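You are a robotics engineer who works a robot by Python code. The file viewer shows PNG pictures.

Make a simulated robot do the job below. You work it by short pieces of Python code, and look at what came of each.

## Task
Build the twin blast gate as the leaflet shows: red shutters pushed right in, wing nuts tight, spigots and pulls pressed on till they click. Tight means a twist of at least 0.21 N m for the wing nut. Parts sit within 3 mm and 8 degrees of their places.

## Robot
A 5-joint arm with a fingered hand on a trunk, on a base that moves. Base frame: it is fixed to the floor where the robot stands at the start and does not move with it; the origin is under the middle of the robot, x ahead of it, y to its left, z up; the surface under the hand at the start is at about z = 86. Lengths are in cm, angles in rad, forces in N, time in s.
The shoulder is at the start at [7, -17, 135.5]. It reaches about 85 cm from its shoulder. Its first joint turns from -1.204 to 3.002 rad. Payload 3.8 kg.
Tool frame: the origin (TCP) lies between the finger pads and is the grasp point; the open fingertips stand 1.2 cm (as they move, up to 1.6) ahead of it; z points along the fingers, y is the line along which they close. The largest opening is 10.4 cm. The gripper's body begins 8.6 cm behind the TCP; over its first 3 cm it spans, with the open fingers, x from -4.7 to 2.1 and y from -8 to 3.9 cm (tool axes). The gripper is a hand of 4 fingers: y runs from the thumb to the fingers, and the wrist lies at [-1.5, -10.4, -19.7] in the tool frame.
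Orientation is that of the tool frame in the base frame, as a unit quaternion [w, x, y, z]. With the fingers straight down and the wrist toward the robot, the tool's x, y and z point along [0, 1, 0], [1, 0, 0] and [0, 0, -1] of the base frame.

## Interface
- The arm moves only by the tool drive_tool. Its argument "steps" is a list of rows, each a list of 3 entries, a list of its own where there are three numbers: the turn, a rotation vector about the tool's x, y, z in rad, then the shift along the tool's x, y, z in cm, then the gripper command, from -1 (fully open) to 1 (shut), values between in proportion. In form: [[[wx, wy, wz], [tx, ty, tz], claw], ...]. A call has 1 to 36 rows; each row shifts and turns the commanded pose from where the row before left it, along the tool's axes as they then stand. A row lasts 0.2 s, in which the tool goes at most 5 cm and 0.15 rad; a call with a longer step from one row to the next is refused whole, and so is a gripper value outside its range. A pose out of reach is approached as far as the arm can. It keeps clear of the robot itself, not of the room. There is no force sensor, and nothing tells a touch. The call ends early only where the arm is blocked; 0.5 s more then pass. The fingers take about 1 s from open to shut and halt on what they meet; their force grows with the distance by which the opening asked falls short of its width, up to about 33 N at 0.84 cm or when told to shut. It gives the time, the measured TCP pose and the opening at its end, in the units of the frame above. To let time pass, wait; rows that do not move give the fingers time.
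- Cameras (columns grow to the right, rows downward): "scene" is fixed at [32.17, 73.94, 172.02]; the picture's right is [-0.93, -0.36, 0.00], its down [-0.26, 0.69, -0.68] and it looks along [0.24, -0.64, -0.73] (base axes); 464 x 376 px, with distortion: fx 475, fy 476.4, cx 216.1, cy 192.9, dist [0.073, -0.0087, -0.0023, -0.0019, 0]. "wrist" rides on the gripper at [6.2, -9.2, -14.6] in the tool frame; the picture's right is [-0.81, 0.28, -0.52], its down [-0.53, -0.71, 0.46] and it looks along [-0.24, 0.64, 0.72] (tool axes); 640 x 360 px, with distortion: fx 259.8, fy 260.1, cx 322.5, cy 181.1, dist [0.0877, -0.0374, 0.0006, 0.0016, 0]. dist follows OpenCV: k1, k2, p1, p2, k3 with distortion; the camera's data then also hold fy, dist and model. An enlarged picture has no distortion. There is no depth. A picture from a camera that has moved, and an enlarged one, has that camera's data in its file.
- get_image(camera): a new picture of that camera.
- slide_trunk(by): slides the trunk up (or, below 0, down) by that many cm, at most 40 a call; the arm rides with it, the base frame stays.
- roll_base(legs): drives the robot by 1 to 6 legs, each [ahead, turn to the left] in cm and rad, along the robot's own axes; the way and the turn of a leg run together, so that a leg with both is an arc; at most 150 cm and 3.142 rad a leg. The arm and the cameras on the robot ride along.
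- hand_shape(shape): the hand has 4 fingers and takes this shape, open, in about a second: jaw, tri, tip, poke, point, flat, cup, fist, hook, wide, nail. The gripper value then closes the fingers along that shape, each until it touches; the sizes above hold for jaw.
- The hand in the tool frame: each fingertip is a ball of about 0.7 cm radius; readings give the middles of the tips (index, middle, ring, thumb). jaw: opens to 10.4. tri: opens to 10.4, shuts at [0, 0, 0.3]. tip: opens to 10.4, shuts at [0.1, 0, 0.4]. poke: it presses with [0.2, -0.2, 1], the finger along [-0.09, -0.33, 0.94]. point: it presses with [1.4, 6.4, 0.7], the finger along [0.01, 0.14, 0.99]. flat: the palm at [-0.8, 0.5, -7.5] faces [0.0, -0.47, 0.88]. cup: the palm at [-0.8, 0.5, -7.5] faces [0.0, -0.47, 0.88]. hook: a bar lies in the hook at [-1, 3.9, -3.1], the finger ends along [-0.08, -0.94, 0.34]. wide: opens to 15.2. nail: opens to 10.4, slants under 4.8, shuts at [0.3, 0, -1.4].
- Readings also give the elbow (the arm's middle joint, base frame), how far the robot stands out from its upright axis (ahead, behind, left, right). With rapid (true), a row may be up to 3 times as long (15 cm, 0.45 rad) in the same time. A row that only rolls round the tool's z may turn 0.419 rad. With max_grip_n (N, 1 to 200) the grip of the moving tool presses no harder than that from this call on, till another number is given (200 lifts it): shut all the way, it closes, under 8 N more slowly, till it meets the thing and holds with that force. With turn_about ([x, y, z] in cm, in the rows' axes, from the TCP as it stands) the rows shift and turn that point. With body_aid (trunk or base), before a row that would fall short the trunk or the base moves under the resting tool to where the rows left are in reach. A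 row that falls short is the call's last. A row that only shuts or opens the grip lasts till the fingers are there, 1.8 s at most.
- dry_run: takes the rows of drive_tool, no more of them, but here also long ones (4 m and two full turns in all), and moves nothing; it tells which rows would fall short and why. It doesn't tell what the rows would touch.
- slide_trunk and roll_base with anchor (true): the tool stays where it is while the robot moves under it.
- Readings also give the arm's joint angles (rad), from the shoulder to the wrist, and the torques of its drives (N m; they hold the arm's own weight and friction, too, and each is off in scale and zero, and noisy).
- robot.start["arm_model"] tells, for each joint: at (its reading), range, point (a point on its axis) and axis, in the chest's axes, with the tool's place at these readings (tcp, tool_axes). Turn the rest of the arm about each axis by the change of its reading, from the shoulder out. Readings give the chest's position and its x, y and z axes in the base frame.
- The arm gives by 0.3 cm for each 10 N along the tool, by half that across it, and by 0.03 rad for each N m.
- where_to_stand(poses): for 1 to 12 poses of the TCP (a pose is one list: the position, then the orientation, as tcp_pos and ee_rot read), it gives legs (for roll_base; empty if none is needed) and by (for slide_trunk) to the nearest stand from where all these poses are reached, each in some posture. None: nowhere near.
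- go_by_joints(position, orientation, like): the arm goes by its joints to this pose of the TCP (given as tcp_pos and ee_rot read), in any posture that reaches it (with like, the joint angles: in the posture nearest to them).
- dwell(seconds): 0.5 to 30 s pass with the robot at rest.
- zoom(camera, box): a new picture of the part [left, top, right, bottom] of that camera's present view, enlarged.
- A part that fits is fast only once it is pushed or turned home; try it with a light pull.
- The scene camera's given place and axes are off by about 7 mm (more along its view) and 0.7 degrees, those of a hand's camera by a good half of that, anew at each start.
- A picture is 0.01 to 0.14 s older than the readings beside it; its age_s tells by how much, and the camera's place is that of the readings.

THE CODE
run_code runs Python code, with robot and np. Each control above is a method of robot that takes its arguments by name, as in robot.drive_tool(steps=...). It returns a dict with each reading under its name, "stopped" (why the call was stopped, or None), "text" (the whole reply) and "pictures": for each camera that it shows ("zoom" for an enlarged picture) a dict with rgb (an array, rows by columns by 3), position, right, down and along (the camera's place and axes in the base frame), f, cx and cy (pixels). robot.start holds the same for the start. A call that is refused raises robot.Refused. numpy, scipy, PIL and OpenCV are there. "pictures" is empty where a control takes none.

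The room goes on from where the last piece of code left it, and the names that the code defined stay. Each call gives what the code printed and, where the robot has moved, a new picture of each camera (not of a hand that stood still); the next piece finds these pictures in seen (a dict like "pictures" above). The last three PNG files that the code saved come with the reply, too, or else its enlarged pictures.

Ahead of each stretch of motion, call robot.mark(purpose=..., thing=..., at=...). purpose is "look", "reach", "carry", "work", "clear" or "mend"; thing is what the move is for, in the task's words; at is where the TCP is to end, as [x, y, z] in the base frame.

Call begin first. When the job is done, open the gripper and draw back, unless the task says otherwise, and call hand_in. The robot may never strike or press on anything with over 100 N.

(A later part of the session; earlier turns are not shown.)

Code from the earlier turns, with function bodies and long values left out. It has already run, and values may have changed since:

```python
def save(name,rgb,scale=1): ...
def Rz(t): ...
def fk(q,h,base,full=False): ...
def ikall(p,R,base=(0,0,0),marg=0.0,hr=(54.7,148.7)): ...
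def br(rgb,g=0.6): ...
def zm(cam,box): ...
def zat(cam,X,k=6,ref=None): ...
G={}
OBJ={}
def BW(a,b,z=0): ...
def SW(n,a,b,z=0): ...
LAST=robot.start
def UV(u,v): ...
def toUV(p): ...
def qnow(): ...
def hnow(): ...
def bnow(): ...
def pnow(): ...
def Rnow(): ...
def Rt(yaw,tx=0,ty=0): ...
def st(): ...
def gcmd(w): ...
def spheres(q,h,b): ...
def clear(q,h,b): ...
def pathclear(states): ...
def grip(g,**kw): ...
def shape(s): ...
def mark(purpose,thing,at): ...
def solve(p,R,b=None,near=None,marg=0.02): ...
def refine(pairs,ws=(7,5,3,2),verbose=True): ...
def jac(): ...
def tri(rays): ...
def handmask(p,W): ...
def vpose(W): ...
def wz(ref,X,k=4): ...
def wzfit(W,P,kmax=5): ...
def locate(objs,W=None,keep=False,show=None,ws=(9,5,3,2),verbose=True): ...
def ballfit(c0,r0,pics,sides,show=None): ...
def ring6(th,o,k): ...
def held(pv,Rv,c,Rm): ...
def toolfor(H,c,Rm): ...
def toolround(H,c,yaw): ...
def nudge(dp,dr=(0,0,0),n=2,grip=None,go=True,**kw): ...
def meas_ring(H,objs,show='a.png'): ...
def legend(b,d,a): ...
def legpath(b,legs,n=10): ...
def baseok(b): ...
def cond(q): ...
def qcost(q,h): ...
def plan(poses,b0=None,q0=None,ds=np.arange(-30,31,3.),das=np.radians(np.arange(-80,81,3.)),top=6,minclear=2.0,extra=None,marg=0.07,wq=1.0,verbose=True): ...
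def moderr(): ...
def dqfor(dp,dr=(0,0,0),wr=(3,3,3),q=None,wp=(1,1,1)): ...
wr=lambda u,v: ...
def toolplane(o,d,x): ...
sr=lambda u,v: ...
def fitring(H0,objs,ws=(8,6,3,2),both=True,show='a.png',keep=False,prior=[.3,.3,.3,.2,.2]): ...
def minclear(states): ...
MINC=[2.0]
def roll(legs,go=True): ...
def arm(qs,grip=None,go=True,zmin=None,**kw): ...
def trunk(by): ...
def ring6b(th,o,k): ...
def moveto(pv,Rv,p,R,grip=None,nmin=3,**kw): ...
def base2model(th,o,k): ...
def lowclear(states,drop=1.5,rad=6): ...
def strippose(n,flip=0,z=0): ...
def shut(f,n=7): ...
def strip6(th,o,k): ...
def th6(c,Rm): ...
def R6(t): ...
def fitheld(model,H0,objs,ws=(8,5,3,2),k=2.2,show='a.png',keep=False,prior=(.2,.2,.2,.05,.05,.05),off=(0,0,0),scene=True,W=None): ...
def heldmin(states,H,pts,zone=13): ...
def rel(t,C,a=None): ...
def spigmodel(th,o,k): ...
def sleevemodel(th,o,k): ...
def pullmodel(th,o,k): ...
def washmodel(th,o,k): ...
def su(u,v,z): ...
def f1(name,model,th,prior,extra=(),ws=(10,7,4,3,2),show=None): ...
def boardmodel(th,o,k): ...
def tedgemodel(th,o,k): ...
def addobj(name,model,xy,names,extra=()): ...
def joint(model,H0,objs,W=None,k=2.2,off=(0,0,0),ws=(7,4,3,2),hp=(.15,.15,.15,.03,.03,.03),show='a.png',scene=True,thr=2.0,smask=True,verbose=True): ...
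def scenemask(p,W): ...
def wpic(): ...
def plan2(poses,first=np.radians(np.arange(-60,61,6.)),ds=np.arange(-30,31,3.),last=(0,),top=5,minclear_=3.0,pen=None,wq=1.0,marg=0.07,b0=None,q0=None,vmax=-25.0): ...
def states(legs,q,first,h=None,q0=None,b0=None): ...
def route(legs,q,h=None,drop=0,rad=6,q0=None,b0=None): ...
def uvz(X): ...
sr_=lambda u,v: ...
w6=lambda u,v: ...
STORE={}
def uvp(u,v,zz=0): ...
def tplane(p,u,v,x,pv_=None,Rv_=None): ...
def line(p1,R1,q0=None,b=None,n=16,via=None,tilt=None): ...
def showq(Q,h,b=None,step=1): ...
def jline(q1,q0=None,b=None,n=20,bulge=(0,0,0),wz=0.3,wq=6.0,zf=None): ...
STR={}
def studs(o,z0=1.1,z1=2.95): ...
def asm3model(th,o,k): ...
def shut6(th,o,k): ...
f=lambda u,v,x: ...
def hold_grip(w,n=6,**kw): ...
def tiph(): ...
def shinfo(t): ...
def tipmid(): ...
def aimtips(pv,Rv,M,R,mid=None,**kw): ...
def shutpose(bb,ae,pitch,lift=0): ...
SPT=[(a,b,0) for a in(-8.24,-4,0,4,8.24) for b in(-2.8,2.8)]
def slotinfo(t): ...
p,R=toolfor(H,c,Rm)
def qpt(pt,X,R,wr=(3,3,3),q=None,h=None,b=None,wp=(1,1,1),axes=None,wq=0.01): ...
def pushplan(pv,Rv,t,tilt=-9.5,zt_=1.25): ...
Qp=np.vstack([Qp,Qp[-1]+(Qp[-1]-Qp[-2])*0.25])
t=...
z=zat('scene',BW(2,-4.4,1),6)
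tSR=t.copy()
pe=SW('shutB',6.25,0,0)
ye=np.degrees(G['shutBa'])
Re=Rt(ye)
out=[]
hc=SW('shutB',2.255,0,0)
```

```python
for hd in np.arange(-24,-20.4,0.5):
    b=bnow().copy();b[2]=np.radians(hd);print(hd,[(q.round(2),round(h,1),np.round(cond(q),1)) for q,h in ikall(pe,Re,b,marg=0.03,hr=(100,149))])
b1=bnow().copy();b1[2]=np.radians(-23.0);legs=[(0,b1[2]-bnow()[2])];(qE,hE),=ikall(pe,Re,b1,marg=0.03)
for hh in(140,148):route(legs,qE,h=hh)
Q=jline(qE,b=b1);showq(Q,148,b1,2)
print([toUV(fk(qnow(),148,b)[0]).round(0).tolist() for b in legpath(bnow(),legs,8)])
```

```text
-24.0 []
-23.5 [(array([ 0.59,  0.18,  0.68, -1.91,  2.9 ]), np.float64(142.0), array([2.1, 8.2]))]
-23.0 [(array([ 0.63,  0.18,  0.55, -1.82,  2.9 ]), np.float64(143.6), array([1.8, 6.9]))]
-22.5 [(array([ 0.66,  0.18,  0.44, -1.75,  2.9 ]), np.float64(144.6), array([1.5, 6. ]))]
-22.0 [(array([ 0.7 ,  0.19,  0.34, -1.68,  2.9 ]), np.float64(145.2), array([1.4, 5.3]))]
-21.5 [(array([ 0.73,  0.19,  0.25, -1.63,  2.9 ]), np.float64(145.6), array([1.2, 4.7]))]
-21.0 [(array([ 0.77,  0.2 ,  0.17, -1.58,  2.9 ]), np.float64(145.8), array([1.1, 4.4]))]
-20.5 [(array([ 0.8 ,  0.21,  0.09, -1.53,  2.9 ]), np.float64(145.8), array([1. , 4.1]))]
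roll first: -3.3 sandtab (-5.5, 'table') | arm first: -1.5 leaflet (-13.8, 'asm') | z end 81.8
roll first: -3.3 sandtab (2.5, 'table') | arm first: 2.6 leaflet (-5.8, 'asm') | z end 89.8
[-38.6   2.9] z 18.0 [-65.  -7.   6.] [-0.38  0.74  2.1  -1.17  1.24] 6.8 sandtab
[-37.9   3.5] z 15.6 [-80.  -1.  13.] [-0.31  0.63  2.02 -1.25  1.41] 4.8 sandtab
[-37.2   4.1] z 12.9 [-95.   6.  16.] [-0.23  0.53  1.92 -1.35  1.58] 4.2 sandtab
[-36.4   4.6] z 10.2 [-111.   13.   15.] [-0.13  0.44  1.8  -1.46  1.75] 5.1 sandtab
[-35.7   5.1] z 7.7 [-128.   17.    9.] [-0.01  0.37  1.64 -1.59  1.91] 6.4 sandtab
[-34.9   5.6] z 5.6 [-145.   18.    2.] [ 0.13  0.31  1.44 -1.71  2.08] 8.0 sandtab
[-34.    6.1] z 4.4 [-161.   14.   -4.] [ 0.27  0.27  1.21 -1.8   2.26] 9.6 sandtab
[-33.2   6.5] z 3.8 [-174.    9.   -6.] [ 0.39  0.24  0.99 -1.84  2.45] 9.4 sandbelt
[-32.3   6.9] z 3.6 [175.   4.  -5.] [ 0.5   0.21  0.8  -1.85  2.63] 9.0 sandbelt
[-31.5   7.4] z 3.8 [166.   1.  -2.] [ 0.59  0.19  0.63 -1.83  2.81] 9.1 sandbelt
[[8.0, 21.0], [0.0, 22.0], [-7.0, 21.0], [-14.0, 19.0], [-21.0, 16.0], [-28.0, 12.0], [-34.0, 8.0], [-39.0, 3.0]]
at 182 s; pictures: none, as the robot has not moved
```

```python
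bm=bnow().copy();bm[2]=np.radians(-7.0);b1[2]=np.radians(-22.7);(qE,hE),=ikall(pe,Re,b1,marg=0.03)
Q=jline(qE,b=bm,bulge=(0,0,2.5));showq(Q,148.3,bm,2)
S1=[(qnow(),148.3,b) for b in legpath(bnow(),[(0,bm[2]-bnow()[2])],12)];S3=[(qE,148.3,b) for b in legpath(bm,[(0,b1[2]-bm[2])],8)]
print(minclear(S1),minclear(S3),lowclear(S3),hE)
print([toUV(fk(*s)[0]).round(0).tolist() for s in S3])
```

```text
[-27.1  12.9] z 18.5 [-49.  -7.   6.] [-0.38  0.74  2.1  -1.17  1.24] 17.1 sandbelt
[-26.3  13.2] z 16.4 [-63.  -2.  13.] [-0.32  0.64  2.04 -1.25  1.41] 16.4 sandtab
[-25.4  13.6] z 14.1 [-78.   5.  16.] [-0.24  0.54  1.95 -1.35  1.58] 16.0 sandtab
[-24.6  13.9] z 11.5 [-93.  12.  16.] [-0.14  0.45  1.84 -1.46  1.74] 16.6 sandtab
[-23.7  14.2] z 8.8 [-111.   17.   10.] [-0.02  0.38  1.67 -1.61  1.91] 17.6 sandtab
[-22.9  14.5] z 6.6 [-130.   17.    1.] [ 0.14  0.31  1.44 -1.75  2.08] 17.0 leaflet
[-22.   14.6] z 5.1 [-146.   13.   -6.] [ 0.29  0.27  1.18 -1.84  2.26] 13.1 leaflet
[-21.1  14.8] z 4.3 [-159.    7.   -7.] [ 0.42  0.24  0.94 -1.86  2.45] 11.0 leaflet
[-20.1  14.9] z 3.9 [-169.    3.   -6.] [ 0.53  0.21  0.73 -1.84  2.63] 10.2 leaflet
[-19.2  15.1] z 3.6 [-178.    1.   -2.] [ 0.61  0.19  0.56 -1.8   2.81] 10.2 leaflet
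(np.float64(13.47359425185528), 'leaflet') (np.float64(9.296567783187804), 'sandtab') (2.1, 'table') 144.2120178301548
[[-19.0, 15.0], [-21.0, 14.0], [-22.0, 13.0], [-24.0, 12.0], [-26.0, 11.0], [-28.0, 10.0], [-29.0, 9.0], [-31.0, 8.0]]
at 182 s; pictures: none, as the robot has not moved
```

```python
MINC[0]=2.0
mark('clear','red shutter',pnow()+[0,0,14])
q,ep,er=dqfor(Rz(G['ba'])@[-0.4,0.1,0.1],wr=(3,3,3));arm(q,nmin=1)
trunk(148.3-hnow())
mark('reach','red shutter',pe)
roll([(0,bm[2]-bnow()[2])]);st()
b1=bnow().copy();b1[2]=np.radians(-22.7);(qE,hE),=ikall(pe,Re,b1,marg=0.03)
Q=jline(qE,bulge=(0,0,2.5));r=arm(Q,grip=gcmd(4.5),zmin=G['zt']+2.5);st();print(qE,LAST['stopped'])
```

```text
t 186.9 tcp [ 33.1  -41.44 105.47] ypr [-41.402  -9.291   1.343] w 4.27 q [-0.415  0.792  2.145 -1.155  1.155] h 148.12 base [-1.34   1.04  -7.077] moderr [ 0.104 -0.061  0.023] [-0.001  0.003 -0.001] tq [3.25 8.32 3.91 0.26 0.2 ]
t 192.5 tcp [ 38.12 -34.1   89.2 ] ypr [177.731   0.079  -0.083] w 4.48 q [ 0.639  0.18   0.508 -1.785  2.901] h 148.12 base [-1.32  1.06 -7.06] moderr [ 0.058  0.057 -0.126] [ 0.002  0.    -0.002] tq [14.02  3.39  3.48 -0.52  0.19]
[ 0.645  0.178  0.498 -1.783  2.904] None
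at 193 s; pictures: scene, wrist
```

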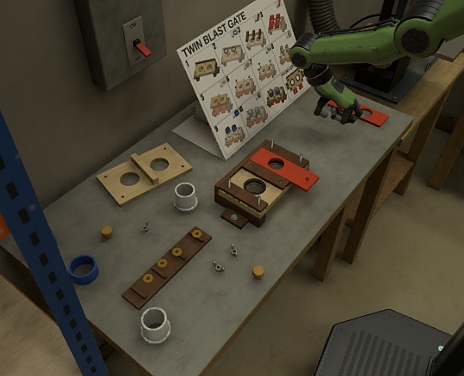

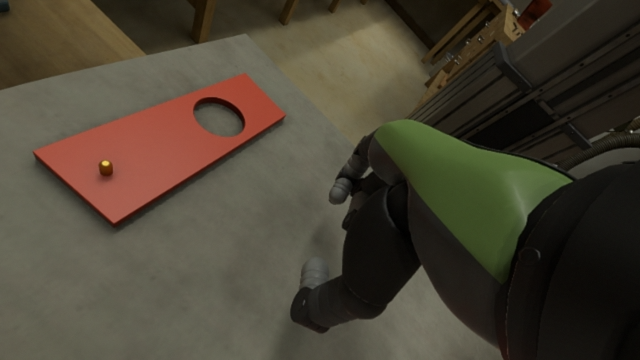

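```python
roll([(0,np.radians(-22.7)-bnow()[2])]);st();print(LAST['fingertips'])
tB=np.r_[G['shutBx'],G['shutBy'],G['zt'],0,0,G['shutBa']]
Hs=held(pnow(),Rnow(),tB[:3],R6(tB))
pv,Rv,t,H=joint(shut6,Hs,['shutB'],off=(3,0,0),k=1.8,hp=(0.3,0.3,0.3,0.02,0.02,0.02),ws=(16,12,8,5,3,2),show='a.png');shinfo(t);print(t[:2]-tB[:2])
```

```text
t 194.0 tcp [ 27.33 -43.34  89.29] ypr [162.341   0.      0.   ] w 4.48 q [ 0.642  0.18   0.503 -1.784  2.901] h 148.2 base [ -1.19    1.17  -22.631] moderr [ 0.013 -0.008 -0.142] [0.    0.001 0.002] tq [13.17  3.61  3.97 -0.67  0.26]
[[0.11, 3.02, -1.42], [-0.88, -0.44, -4.74], [-2.56, -0.67, -5.44], [0.09, -3.0, -1.52]]
hand [ 27.107 -43.57   89.322] [162.243  -0.026   0.107] adj [-0.033  0.211  0.208 -0.112 -0.044 -0.008] | hold [-0.19  -6.269  3.432] moved [-0.292 -0.142  0.023] [-0.01  -0.041 -0.099]
  fit [('shutB', 89, 0.11)] [(89, 0.07), (208, 0.13)]
ends above bench: pin 0.00 hole 0.01 roll 0.1 pitch 0.0 yaw 162.1
tips in shutter frame [[9.29, 0.33, 4.85], [3.27, 0.29, 4.95]]
[-0.005 -0.011]
at 194 s; pictures: scene, wrist, a.png
```

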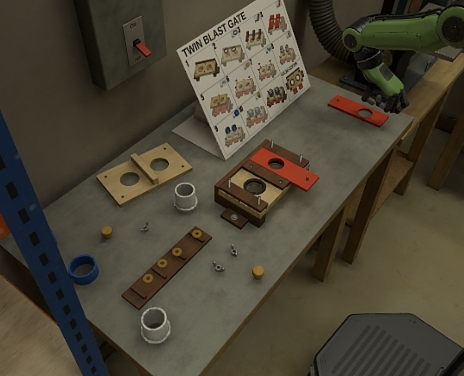

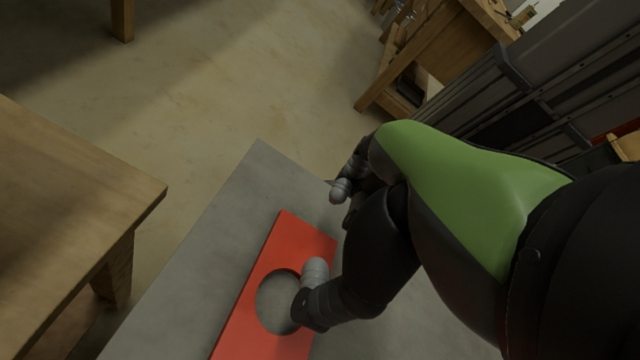

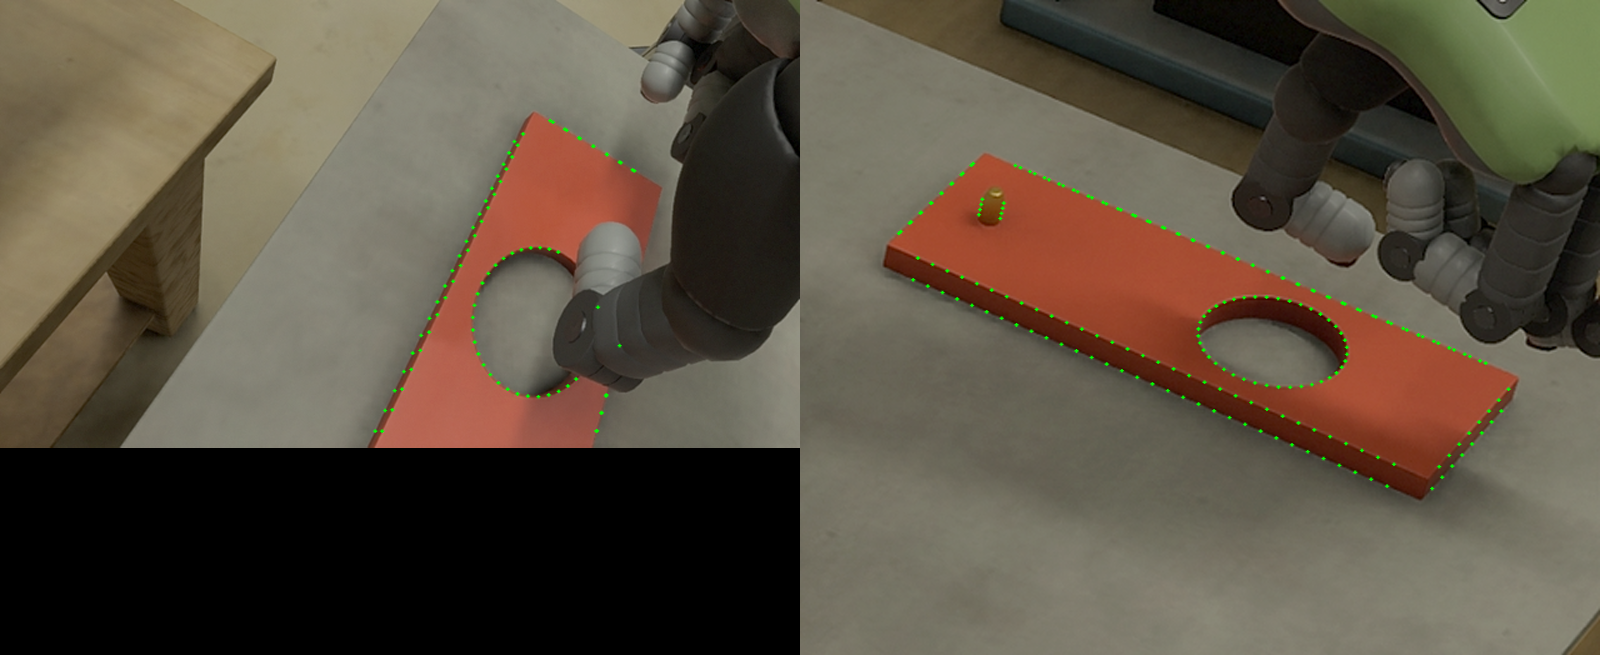

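```python
z=zm('wrist',[100,0,380,160]);save('c.png',br(z['rgb']),2)
M=SW('shutB',6.25,0,0);M[2]=G['zt']+0.92
dz=aimtips(pv,Rv,M,Rt(np.degrees(t[5])),mid=[0.09,0,-1.45],nmin=2);print(dz)
Hs=held(pnow(),Rnow(),tB[:3],R6(tB))
pv,Rv,t,H=joint(shut6,Hs,['shutB'],off=(3,0,0),k=1.8,hp=(0.3,0.3,0.3,0.02,0.02,0.02),ws=(14,10,7,4,3,2),show='a.png',verbose=False);shinfo(t)
ft=np.array(LAST['fingertips']);T=((ft[[0,3]]@Rv.T+pv)-t[:3])@R6(t);mid=T.mean(0)
if abs(mid[0]-6.25)<0.15 and abs(mid[1])<0.17:
    trunk(-(mid[2]-0.92+0.3));st();tiph()
    Hs=held(pnow(),Rnow(),tB[:3],R6(tB))
    pv,Rv,t,H=joint(shut6,Hs,['shutB'],off=(3,0,0),k=1.8,hp=(0.3,0.3,0.3,0.02,0.02,0.02),ws=(14,10,7,4,3,2),show='a.png');shinfo(t)
```

```text
-3.647300014694139
ends above bench: pin 0.00 hole 0.01 roll 0.1 pitch 0.0 yaw 162.1
tips in shutter frame [[9.3, 0.04, 4.5], [3.28, 0.01, 4.61]]
t 195.8 tcp [ 27.37 -43.1   85.36] ypr [162.021   0.16   -0.025] w 4.44 q [ 0.649  0.176  0.485 -1.773  2.904] h 144.16 base [ -1.4     1.17  -22.613] moderr [0.115 0.002 0.121] [-0.002 -0.001 -0.003] tq [12.13  1.81  2.9   0.52  0.16]
   gap 5.95 tip heights 0.96 0.95 [[0.13, 3.02, -1.48], [0.11, -2.93, -1.47]]
hand [ 27.219 -43.327  85.333] [162.086   0.202   0.084] adj [-0.102  0.017  0.502 -0.131 -0.081 -0.035] | hold [ 0.054 -6.241 -0.518] moved [-0.254 -0.076 -0.014] [-0.019 -0.035  0.083]
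  fit [('shutB', 73, 0.14)] [(73, 0.1), (149, 0.15)]
ends above bench: pin -0.00 hole -0.01 roll 0.1 pitch -0.0 yaw 162.0
tips in shutter frame [[9.26, 0.08, 0.93], [3.31, 0.06, 0.94]]
at 196 s; pictures: scene, wrist, c.png, a.png
```

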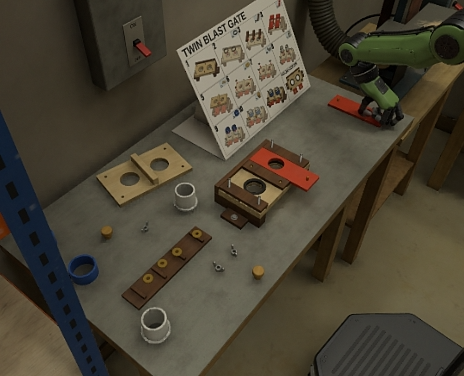

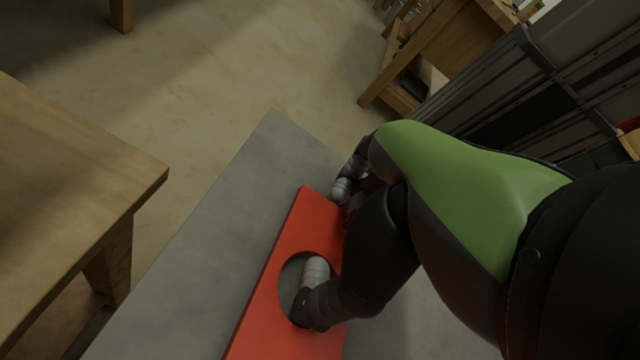

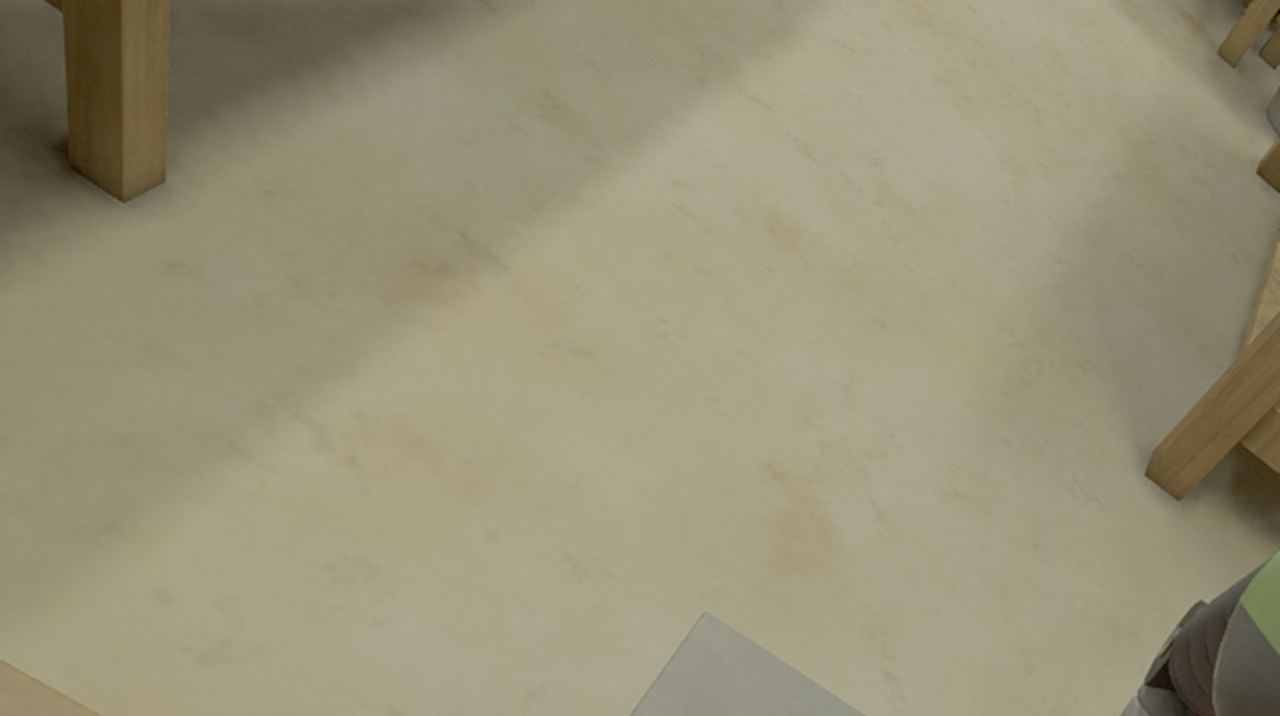

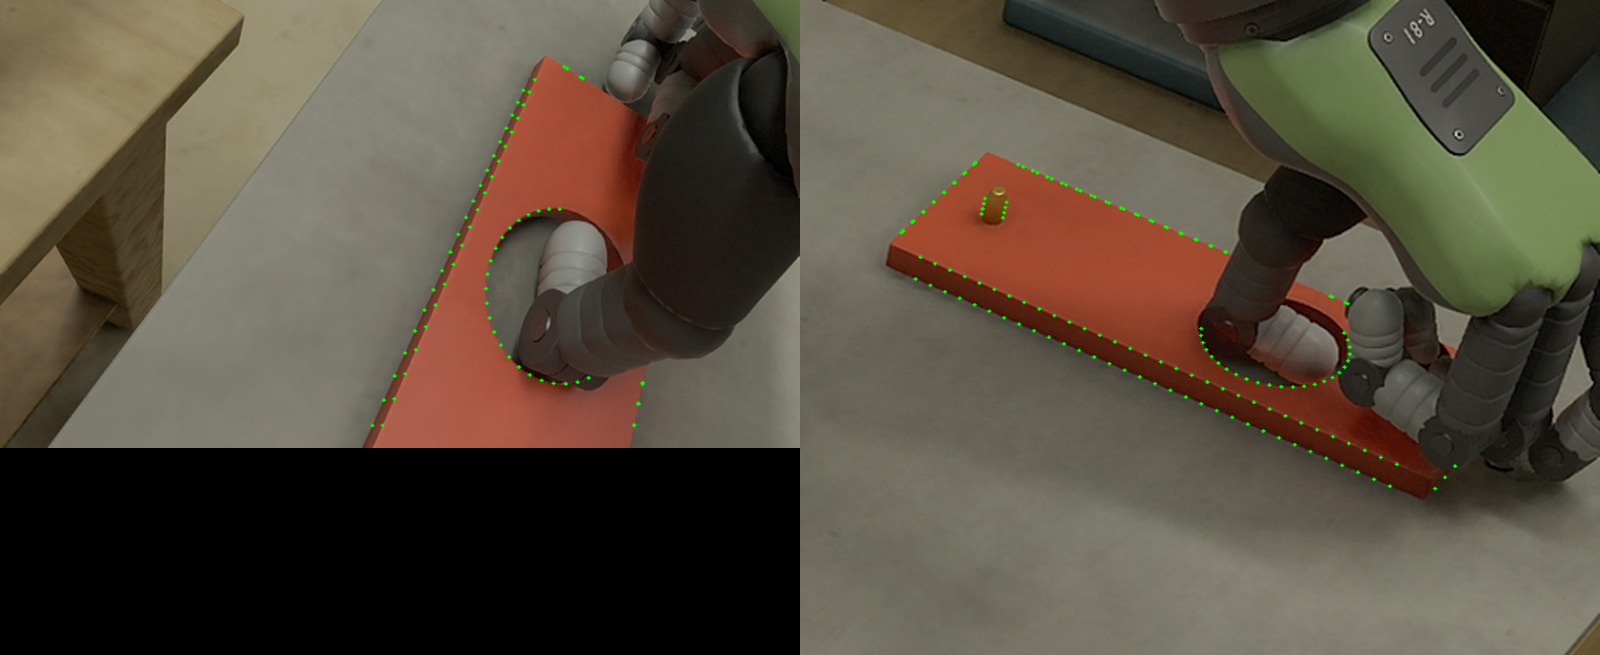

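```python
shut(14,6);st();tiph()
c,Rm=shutpose(4.33,4.1,3)
mark('carry','red shutter',c+Rm@[6.3,0,-0.4])
trunk(4.3);st();tiph()
pv,Rv,t,H=joint(shut6,H,[],off=(3,0,0),k=1.8,hp=(0.3,0.3,0.3,0.06,0.06,0.06),ws=(18,12,8,5,3,2),show='a.png');shinfo(t)
p,R=toolfor(H,c,Rm)
for hd in(39,42,45,48):
    b=bnow().copy();b[2]=np.radians(hd);print(hd,[(q.round(2),round(h,1),np.round(cond(q),1)) for q,h in ikall(p,R,b,marg=0.05)])
```

```text
t 197.5 tcp [ 27.36 -43.13  85.23] ypr [162.181   0.068  -0.093] w 3.66 q [ 0.648  0.176  0.487 -1.772  2.904] h 144.15 base [ -1.38    1.14  -22.606] moderr [0.054 0.016 0.019] [ 0.001  0.002 -0.001] tq [12.06  2.29  3.32 -0.07  0.19]
   gap 4.96 tip heights 0.86 0.88 [[0.25, 2.48, -1.51], [0.06, -2.48, -1.53]]
t 198.7 tcp [ 27.24 -43.05  89.36] ypr [162.181   0.068  -0.093] w 3.61 q [ 0.651  0.176  0.475 -1.766  2.904] h 148.52 base [ -1.22    1.13  -22.606] moderr [-0.115  0.061 -0.099] [-0.001 -0.001 -0.   ] tq [13.49  2.72  4.07 -0.7   0.25]
   gap 5.02 tip heights 4.99 4.99 [[0.25, 2.48, -1.51], [0.11, -2.54, -1.51]]
Traceback (most recent call last):
  File "code170", line 5, in <module>
    pv,Rv,t,H=joint(shut6,H,[],off=(3,0,0),k=1.8,hp=(0.3,0.3,0.3,0.06,0.06,0.06),ws=(18,12,8,5,3,2),show='a.png');shinfo(t)
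              ~~~~~^^^^^^^^^^^^^^^^^^^^^^^^^^^^^^^^^^^^^^^^^^^^^^^^^^^^^^^^^^^^^^^^^^^^^^^^^^^^^^^^^^^^^^^^^^^^^^
ValueError: need at least one array to concatenate
at 199 s; pictures: scene, wrist
```

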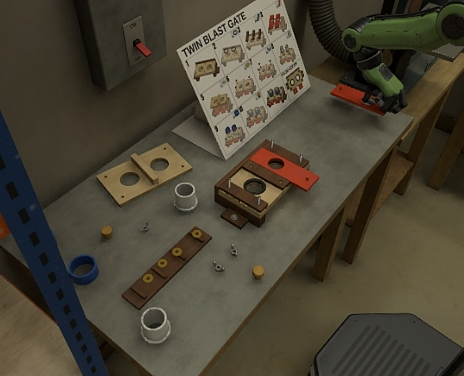

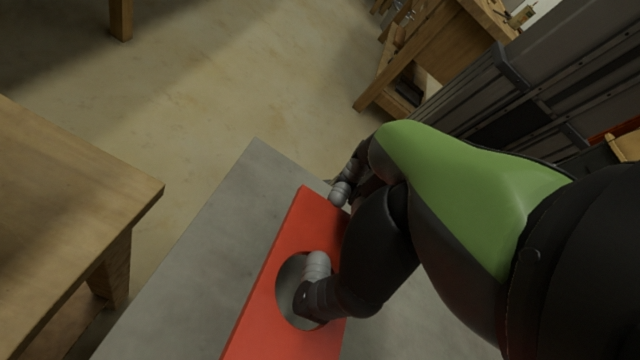

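```python
p,R=toolfor(H,c,Rm)
for hd in(39,42,45,48):
    b=bnow().copy();b[2]=np.radians(hd);print(hd,[(q.round(2),round(h,1),np.round(cond(q),1)) for q,h in ikall(p,R,b,marg=0.05)])
b2=bnow().copy();b2[2]=np.radians(44);(qP,hP),=ikall(p,R,b2,marg=0.05)
def heldsweep(S_,H,pts):
    out=[]
    for s in S_:
        p_,R_=fk(*s);P=(np.array(pts)@H[1].T+H[0])@R_.T+p_;U=np.array([np.r_[toUV(x),x[2]-G['zt']] for x in P])
        lf=min([(30.75+0.565*z-v)*0.87 if -33<u<10.5 else 99 for u,v,z in U]);asm=min([z-8.3 if(0<u<23 and 6<v<25) else 99 for u,v,z in U])
        out.append((U[:,2].min(),lf,asm,U[:,0].min()))
    return np.array(out).min(0).round(1)
for hdm in(-22.6,-16,-10):
    bm=bnow().copy();bm[2]=np.radians(hdm);Q=jline(qP,b=bm,bulge=(0,0,1.0))
    S_=[(qnow(),hnow(),b) for b in legpath(bnow(),[(0,bm[2]-bnow()[2]+1e-6)],5)]+[(q,hnow(),bm) for q in Q]+[(qP,hnow(),b) for b in legpath(bm,[(0,b2[2]-bm[2])],14)]
    print(hdm,minclear(S_),'held min z, leaflet, asm, umin',heldsweep(S_,H,SPT))
showq(Q,hnow(),bm,2)
```

```text
39 [(array([-0.11,  0.64,  2.25, -1.8 ,  1.18]), np.float64(127.6), array([2.2, 7.4]))]
42 [(array([-0.23,  0.69,  2.19, -1.68,  1.3 ]), np.float64(131.1), array([1.7, 5.9]))]
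45 [(array([-0.32,  0.73,  2.14, -1.59,  1.42]), np.float64(133.9), array([1.4, 5. ]))]
48 [(array([-0.4 ,  0.77,  2.09, -1.52,  1.53]), np.float64(136.2), array([1.2, 4.5]))]
-22.6 (np.float64(3.9112412521811133), 'sandtab') held min z, leaflet, asm, umin [  4.1   9.5  11.8 -43.1]
-16 (np.float64(7.734172593740681), 'sandtab') held min z, leaflet, asm, umin [  4.1   6.2  11.8 -39.3]
-10 (np.float64(9.57029339726377), 'sandtab') held min z, leaflet, asm, umin [  4.1   3.8  11.8 -35.2]
[-21.6  13.7] z 3.8 [178.   0.  -2.] [ 0.61  0.19  0.55 -1.8   2.83] 11.6 leaflet
[-22.7  13.2] z 4.3 [-174.    1.   -5.] [ 0.53  0.21  0.72 -1.87  2.67] 11.8 leaflet
[-23.9  12.7] z 5.0 [-166.    4.   -7.] [ 0.44  0.24  0.91 -1.91  2.51] 12.6 leaflet
[-25.   12.2] z 6.1 [-156.    8.   -7.] [ 0.33  0.27  1.12 -1.93  2.35] 14.2 leaflet
[-26.1  11.6] z 7.5 [-145.   11.   -5.] [ 0.22  0.31  1.34 -1.92  2.19] 16.7 sandtab
[-27.3  11.1] z 9.4 [-132.   13.   -1.] [ 0.1   0.36  1.55 -1.87  2.04] 14.9 sandtab
[-28.4  10.5] z 11.7 [-117.   13.    4.] [-0.01  0.42  1.74 -1.81  1.89] 13.3 sandtab
[-29.4   9.9] z 14.2 [-104.    9.    6.] [-0.1   0.5   1.89 -1.74  1.74] 12.1 sandtab
[-30.5   9.2] z 16.7 [-91.   4.   6.] [-0.19  0.58  2.01 -1.69  1.6 ] 11.8 sandtab
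[-31.5   8.6] z 19.1 [-78.  -1.   3.] [-0.26  0.67  2.11 -1.64  1.45] 11.6 sandbelt
at 199 s; pictures: none, as the robot has not moved
```

```python
roll([(0,np.radians(-12.5)-bnow()[2])]);st()
b2=bnow().copy();b2[2]=np.radians(44.5);(qP,hP),=ikall(p,R,b2,marg=0.05)
Q=jline(qP,bulge=(0,0,1.0));arm(Q,wmax=0.11);st();print(LAST['fingertips'],qP)
z=zat('scene',pnow(),4);save('b.png',br(z['rgb']),2)
```

```text
t 200.2 tcp [ 34.52 -37.48  89.3 ] ypr [172.135  -0.086  -0.075] w 3.61 q [ 0.646  0.175  0.485 -1.772  2.904] h 148.39 base [ -1.21    1.23  -12.627] moderr [-0.037 -0.174 -0.039] [-0.001  0.001 -0.002] tq [13.85  2.84  4.1  -0.63  0.25]
t 205.5 tcp [ 24.75 -46.07 105.51] ypr [-75.056  -2.674   0.112] w 3.61 q [-0.312  0.726  2.147 -1.6    1.407] h 148.55 base [ -1.33    1.11  -12.627] moderr [-0.078 -0.044 -0.234] [0.003 0.002 0.   ] tq [4.09 8.32 4.03 0.26 0.2 ]
[[0.25, 2.48, -1.51], [-0.87, -0.27, -5.86], [-2.51, -0.46, -6.5], [0.23, -2.51, -1.42]] [-0.311  0.725  2.143 -1.6    1.404]
at 206 s; pictures: scene, wrist, b.png
```

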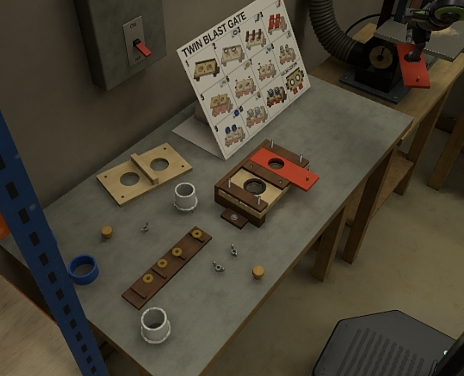

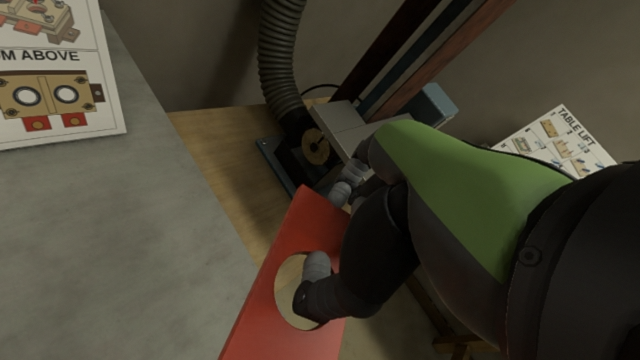

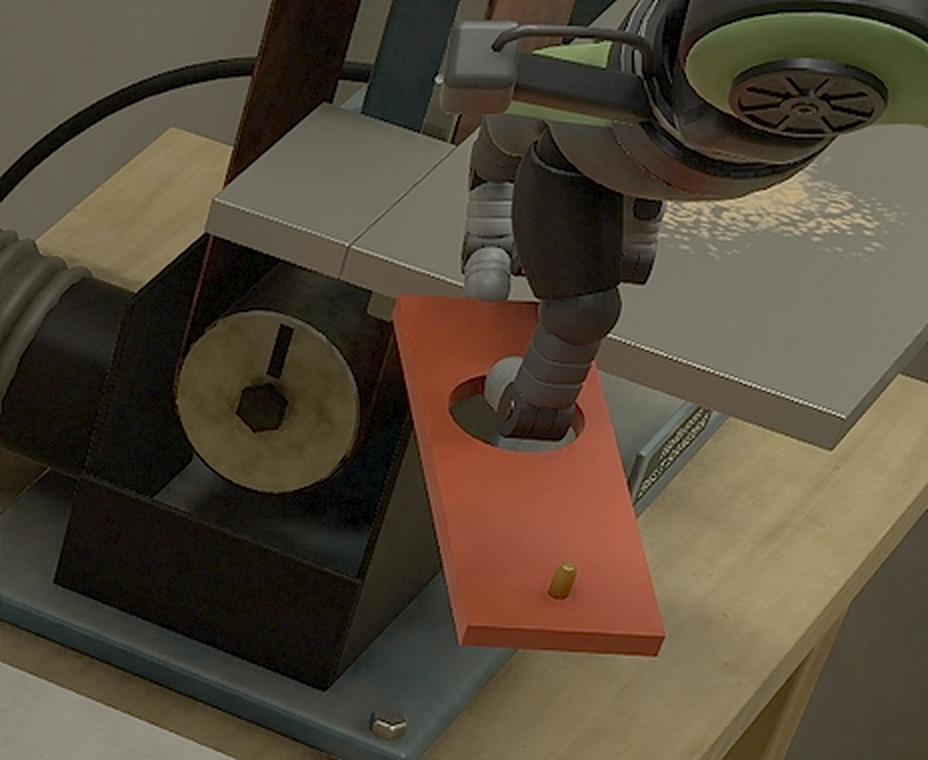

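```python
z=zm('wrist',[60,0,300,170]);save('c.png',br(z['rgb']),2)
roll([(0,np.radians(44.5)-bnow()[2])]);st()
OBJ['shutR']=(lambda th,o,k:shut6(tSR,o,k),['bx','by','bz'])
pv,Rv,t,H=joint(shut6,H,['asm3','spigB','board'],off=(3,0,0),k=1.8,hp=(0.2,0.2,0.2,0.04,0.04,0.04),ws=(14,9,6,4,3,2),show='a.png');slotinfo(t)
```

```text
t 208.6 tcp [ 52.52  -3.22 105.61] ypr [-18.648  -2.772   0.127] w 3.6 q [-0.312  0.726  2.145 -1.599  1.407] h 148.55 base [-1.3    1.09  43.708] moderr [ 0.065  0.084 -0.087] [0.    0.002 0.002] tq [3.05 9.16 4.57 0.08 0.3 ]
hand [ 52.597  -3.351 105.566] [-18.652  -2.854   0.229] adj [ 1.517 -1.497  2.387  0.076 -0.034 -0.049] | hold [ 0.146 -6.253 -0.386] moved [ 0.092 -0.012  0.133] [-0.902 -1.009  0.495]
  fit [('asm3', 125, 0.56), ('spigB', 126, 0.5), ('board', 79, 0.41)] [(75, 0.21), (165, 0.14)]
tail [-12.08   3.8   14.23] mid [-5.75  3.66 14.66] end [ 4.36  3.45 15.36] roll -0.8
at 209 s; pictures: scene, wrist, c.png, a.png
```

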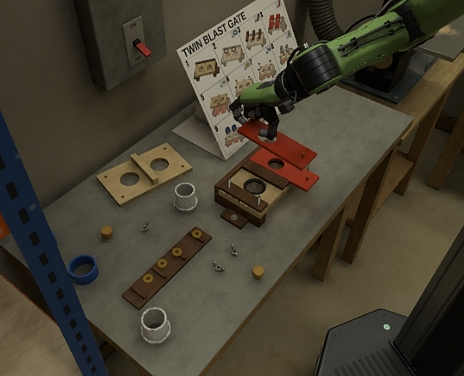

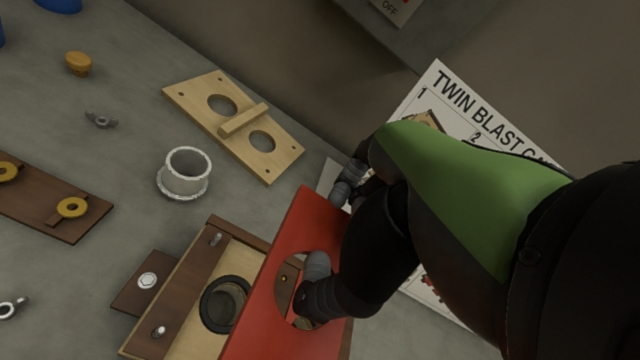

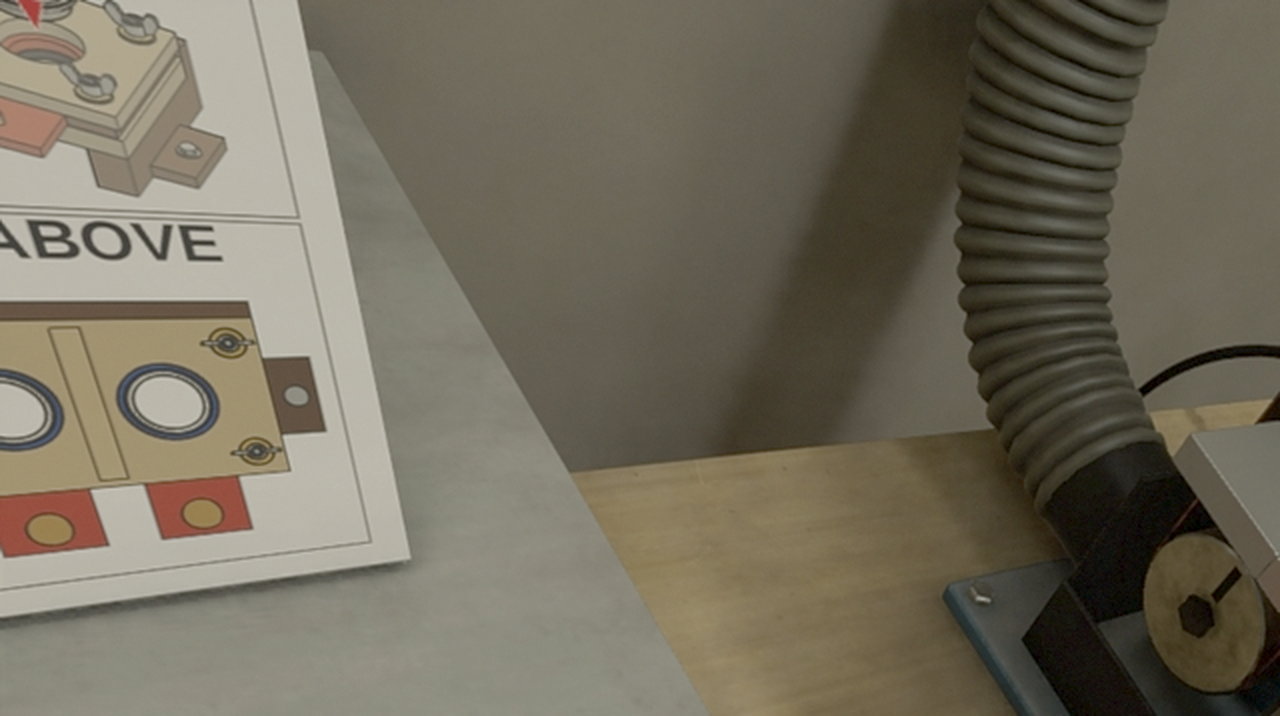

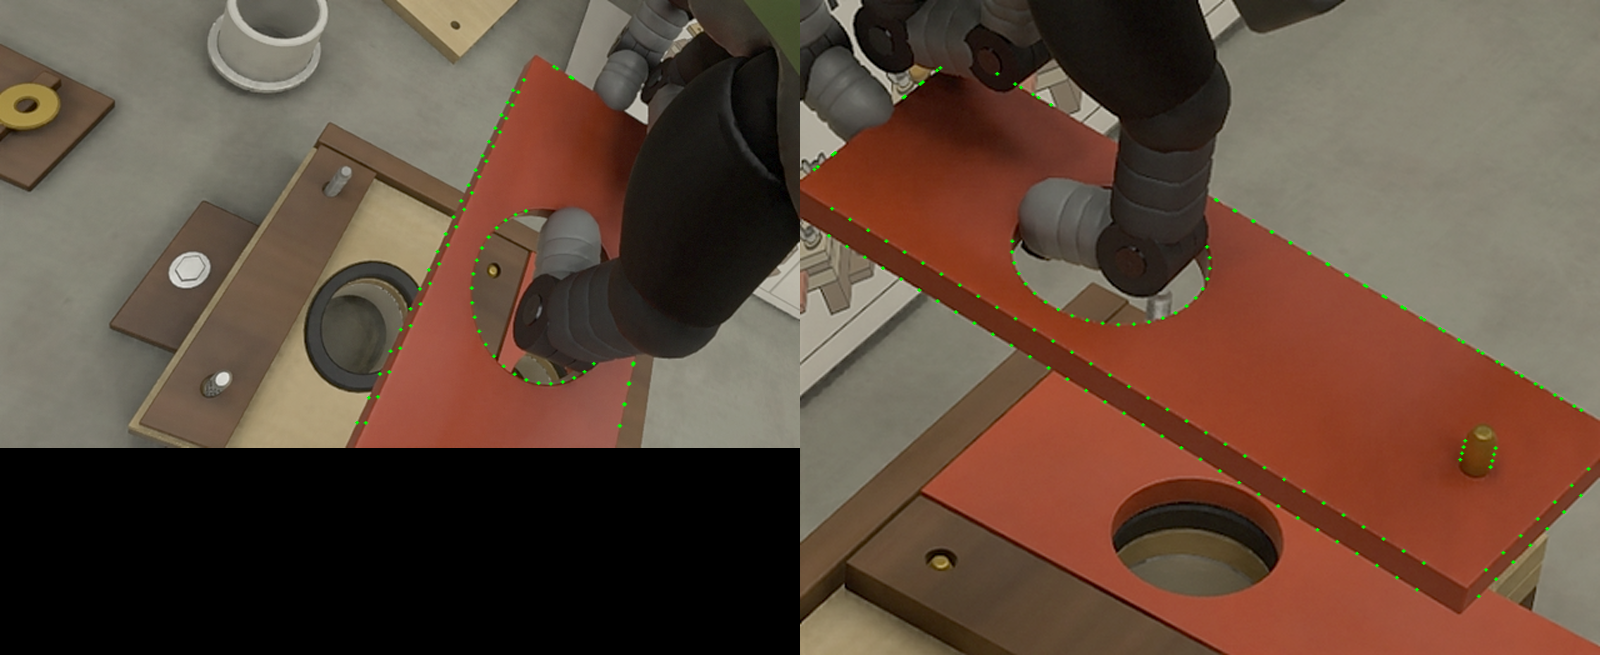

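```python
STR['R']=np.r_[BW(0.09,-G['b_sb']-0.11,0),0,0,G['ba']]
pv2,Rv2=locate(['asm3','spigB','board'],keep=False);W=locate.W
STORE['cover3']=wz(W,np.r_[79.3,0.1,G['zt']+1],3);STORE['nut1c']=wz(W,np.r_[71,15.8,G['zt']+1],6);STORE['pull1c']=wz(W,np.r_[77.5,20.8,G['zt']+1],6);STORE['w1c']=wz(W,np.r_[60,16,G['zt']+1.4],4)
save('c.png',br(wz(W,np.r_[65.3,5.5,G['zt']+3],6)['rgb']),2)
p,R=toolfor(H,c,Rm);dz=moveto(pv,Rv,p,R,nmin=2);print(dz)
trunk(dz+1.35);st()
pv,Rv,t,H=joint(shut6,H,['asm3','spigB'],off=(2,0,0),k=1.8,hp=(0.2,0.2,0.2,0.04,0.04,0.04),ws=(14,9,6,4,3,2),show='a.png');slotinfo(t)
```

```text
vis [ 52.552  -3.328 105.625] [-18.693  -2.901   0.194] adj [ 0.683 -2.076  1.643  0.031 -0.011  0.011] n [('asm3', 126), ('spigB', 126), ('board', 79)] med 0.41 inl 0.98
-14.032002023160757
t 211.4 tcp [52.46 -2.34 92.24] ypr [-17.585  -2.05    1.055] w 3.6 q [-0.302  0.7    2.124 -1.564  1.381] h 135.68 base [-1.27   1.11  43.671] moderr [-0.029  0.159  0.14 ] [ 0.001 -0.     0.001] tq [3.34 9.18 4.22 0.29 0.3 ]
hand [52.577 -2.465 92.241] [-17.586  -1.943   1.222] adj [-0.038  1.047  1.956  0.044  0.116 -0.147] | hold [ 0.133 -6.202 -0.331] moved [-0.013  0.051  0.055] [-0.228 -0.077 -0.067]
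  fit [('asm3', 130, 0.31), ('spigB', 126, 0.33)] [(73, 0.27), (163, 0.18)]
tail [-12.33   4.34   1.05] mid [-6.    4.33  1.41] end [4.13 4.31 1.98] roll 0.1
at 211 s; pictures: scene, wrist, c.png, a.png
```

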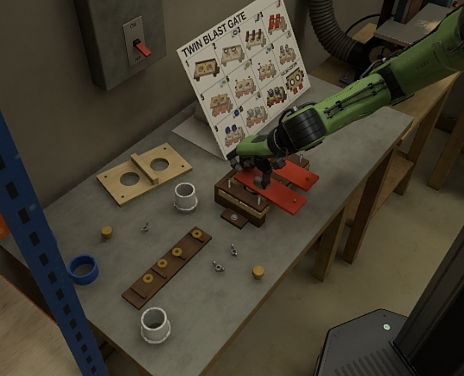

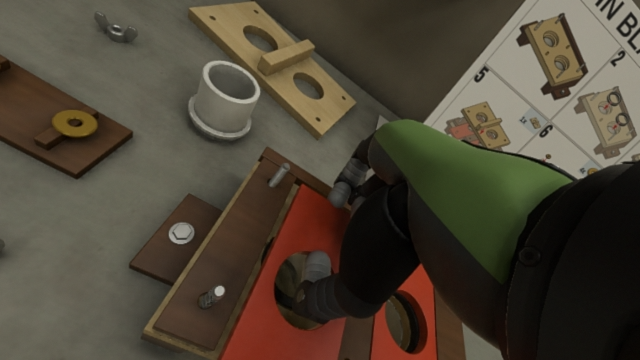

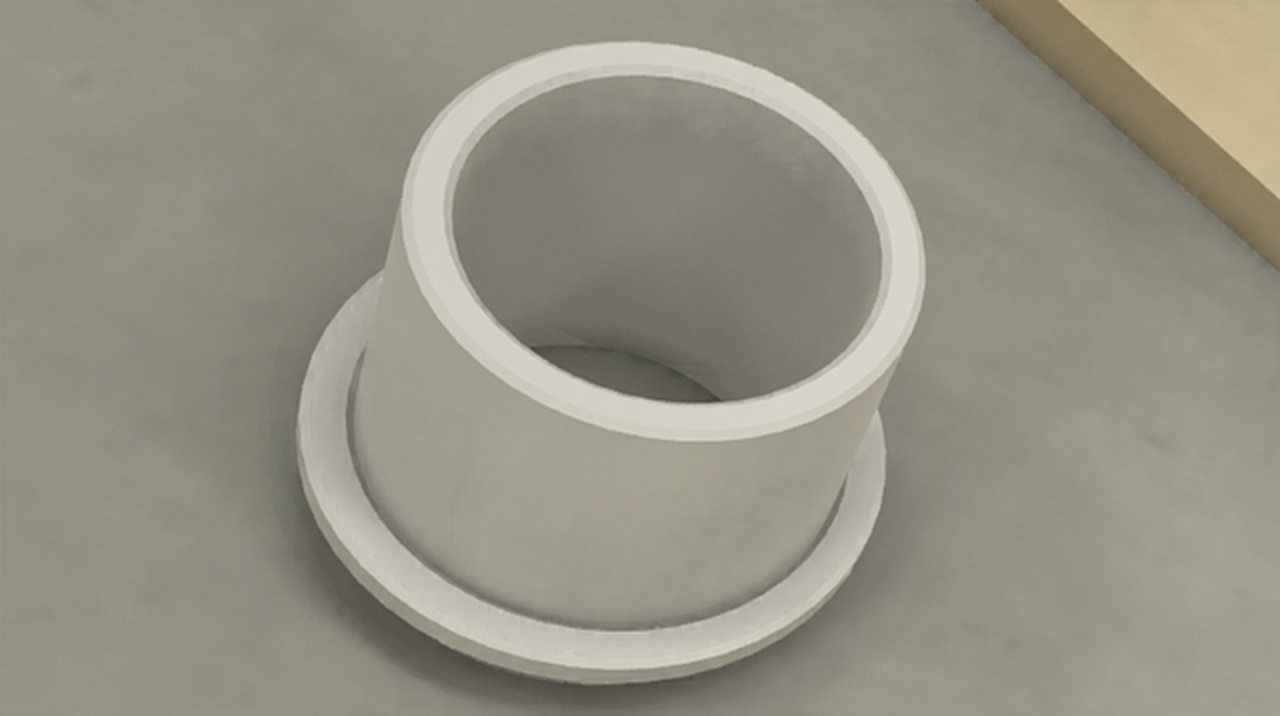

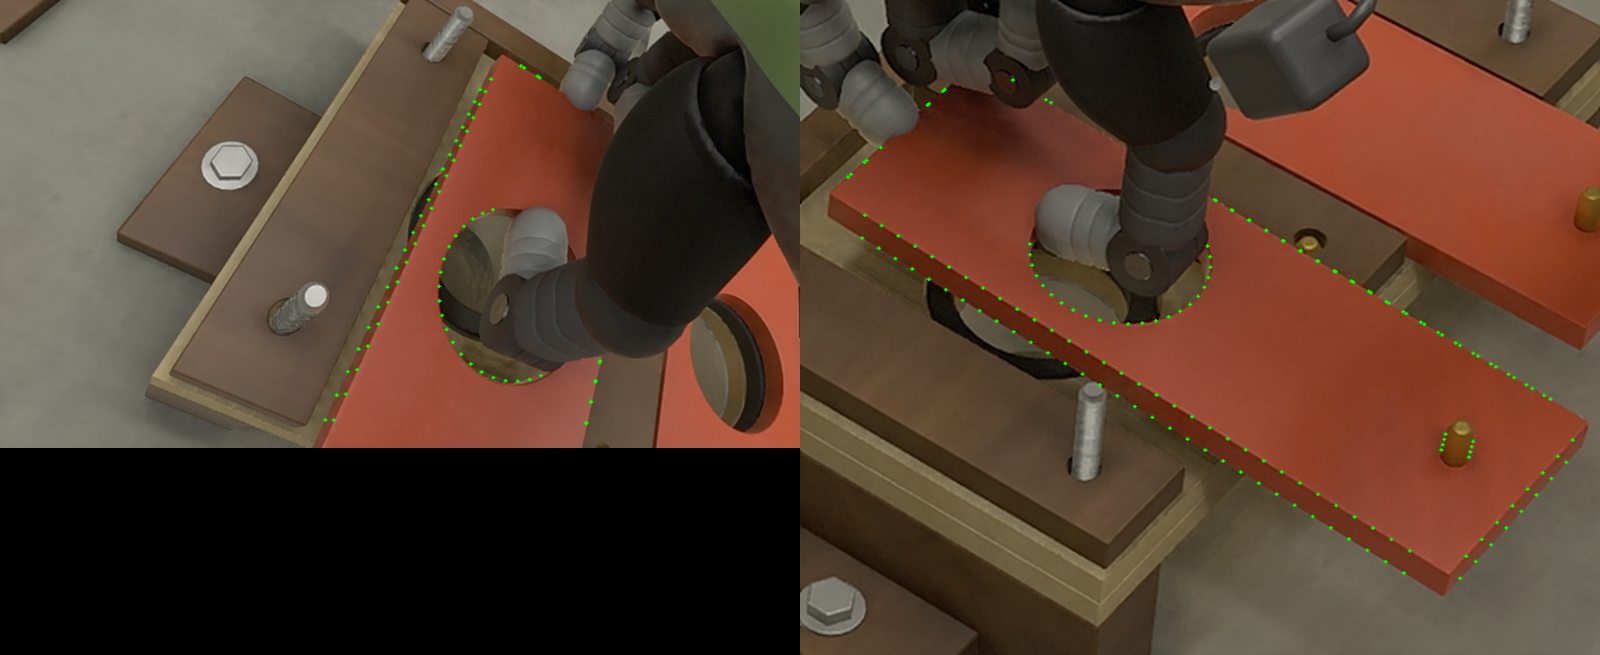

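```python
trunk(-1.42);st()
pv,Rv,t,H=joint(shut6,H,['asm3','spigB'],off=(2,0,0),k=1.8,hp=(0.2,0.2,0.2,0.04,0.04,0.04),ws=(9,6,4,3,2),show='a.png',verbose=False);slotinfo(t)
o=Rz(G['ba']).T@(t[:3]-c)
if abs(o[2])<0.2 and abs(np.degrees(R6(t)[2,1]))<1.5:
    hold_grip(4.15,3);st()
    pv,Rv,t,H_=joint(shut6,held(pv,Rv,*shutpose(4.33,4.1,0)),['asm3','spigB'],off=(2,0,0),k=1.8,hp=(0.2,0.2,0.2,0.04,0.04,0.04),ws=(12,9,6,4,3,2),show='a.png',verbose=False);slotinfo(t)
    tt=t.copy();tt[:3]=BW(-4.1,4.39,0);Qp=pushplan(pv,Rv,tt);Qp=np.vstack([Qp,Qp[-1]+(Qp[-1]-Qp[-2])*0.2])
```

```text
t 212.2 tcp [52.56 -2.54 90.77] ypr [-17.583  -1.982   0.962] w 3.58 q [-0.3    0.698  2.122 -1.564  1.379] h 134.33 base [-1.23   1.2   43.667] moderr [ 0.015 -0.165  0.059] [-0.     0.     0.002] tq [3.41 8.51 4.16 0.29 0.32]
tail [-12.33   4.38  -0.28] mid [-6.    4.36  0.03] end [4.13 4.34 0.54] roll -0.1
t 213.8 tcp [52.54 -2.52 90.73] ypr [-17.678  -2.05    1.057] w 4.16 q [-0.3    0.696  2.122 -1.564  1.379] h 134.33 base [-1.23   1.2   43.671] moderr [ 0.05  -0.187  0.062] [-0.001 -0.003  0.   ] tq [3.52 8.28 4.16 0.19 0.25]
tail [-12.39   4.34   0.04] mid [-6.05  4.32  0.03] end [4.09 4.3  0.01] roll -0.1
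thumb now [-0.74  4.43  1.25]
[-0.  0. -0.] [-4.1 -5.6  1.6] [-0.4   0.78  2.14 -1.34  1.31] index [4.91 5.69 1.77] ringPIP [5.92 2.35 3.48] thumbIP [-2.47  3.8   2.01]
[-0. -0. -0.] [10.1 -9.   0.5] [-0.49  0.88  2.14 -1.1   1.24] index [4.68 6.98 2.11] ringPIP [6.37 3.97 3.89] thumbIP [-2.01  3.35  1.89]
[-0.  0. -0.] [ 7.6 -9.1  0.7] [-0.47  0.87  2.12 -1.12  1.26] index [5.58 6.76 2.12] ringPIP [7.14 3.67 3.89] thumbIP [-1.26  3.42  1.89]
[-0.  0. -0.] [ 5.6 -9.2  0.9] [-0.46  0.87  2.11 -1.14  1.28] index [6.26 6.58 2.12] ringPIP [7.71 3.43 3.89] thumbIP [-0.69  3.48  1.89]
[-0.  0. -0.] [ 4.  -9.2  1. ] [-0.45  0.87  2.09 -1.15  1.29] index [6.82 6.43 2.13] ringPIP [8.18 3.24 3.88] thumbIP [-0.22  3.53  1.88]
at 214 s; pictures: scene, wrist, a.png
```

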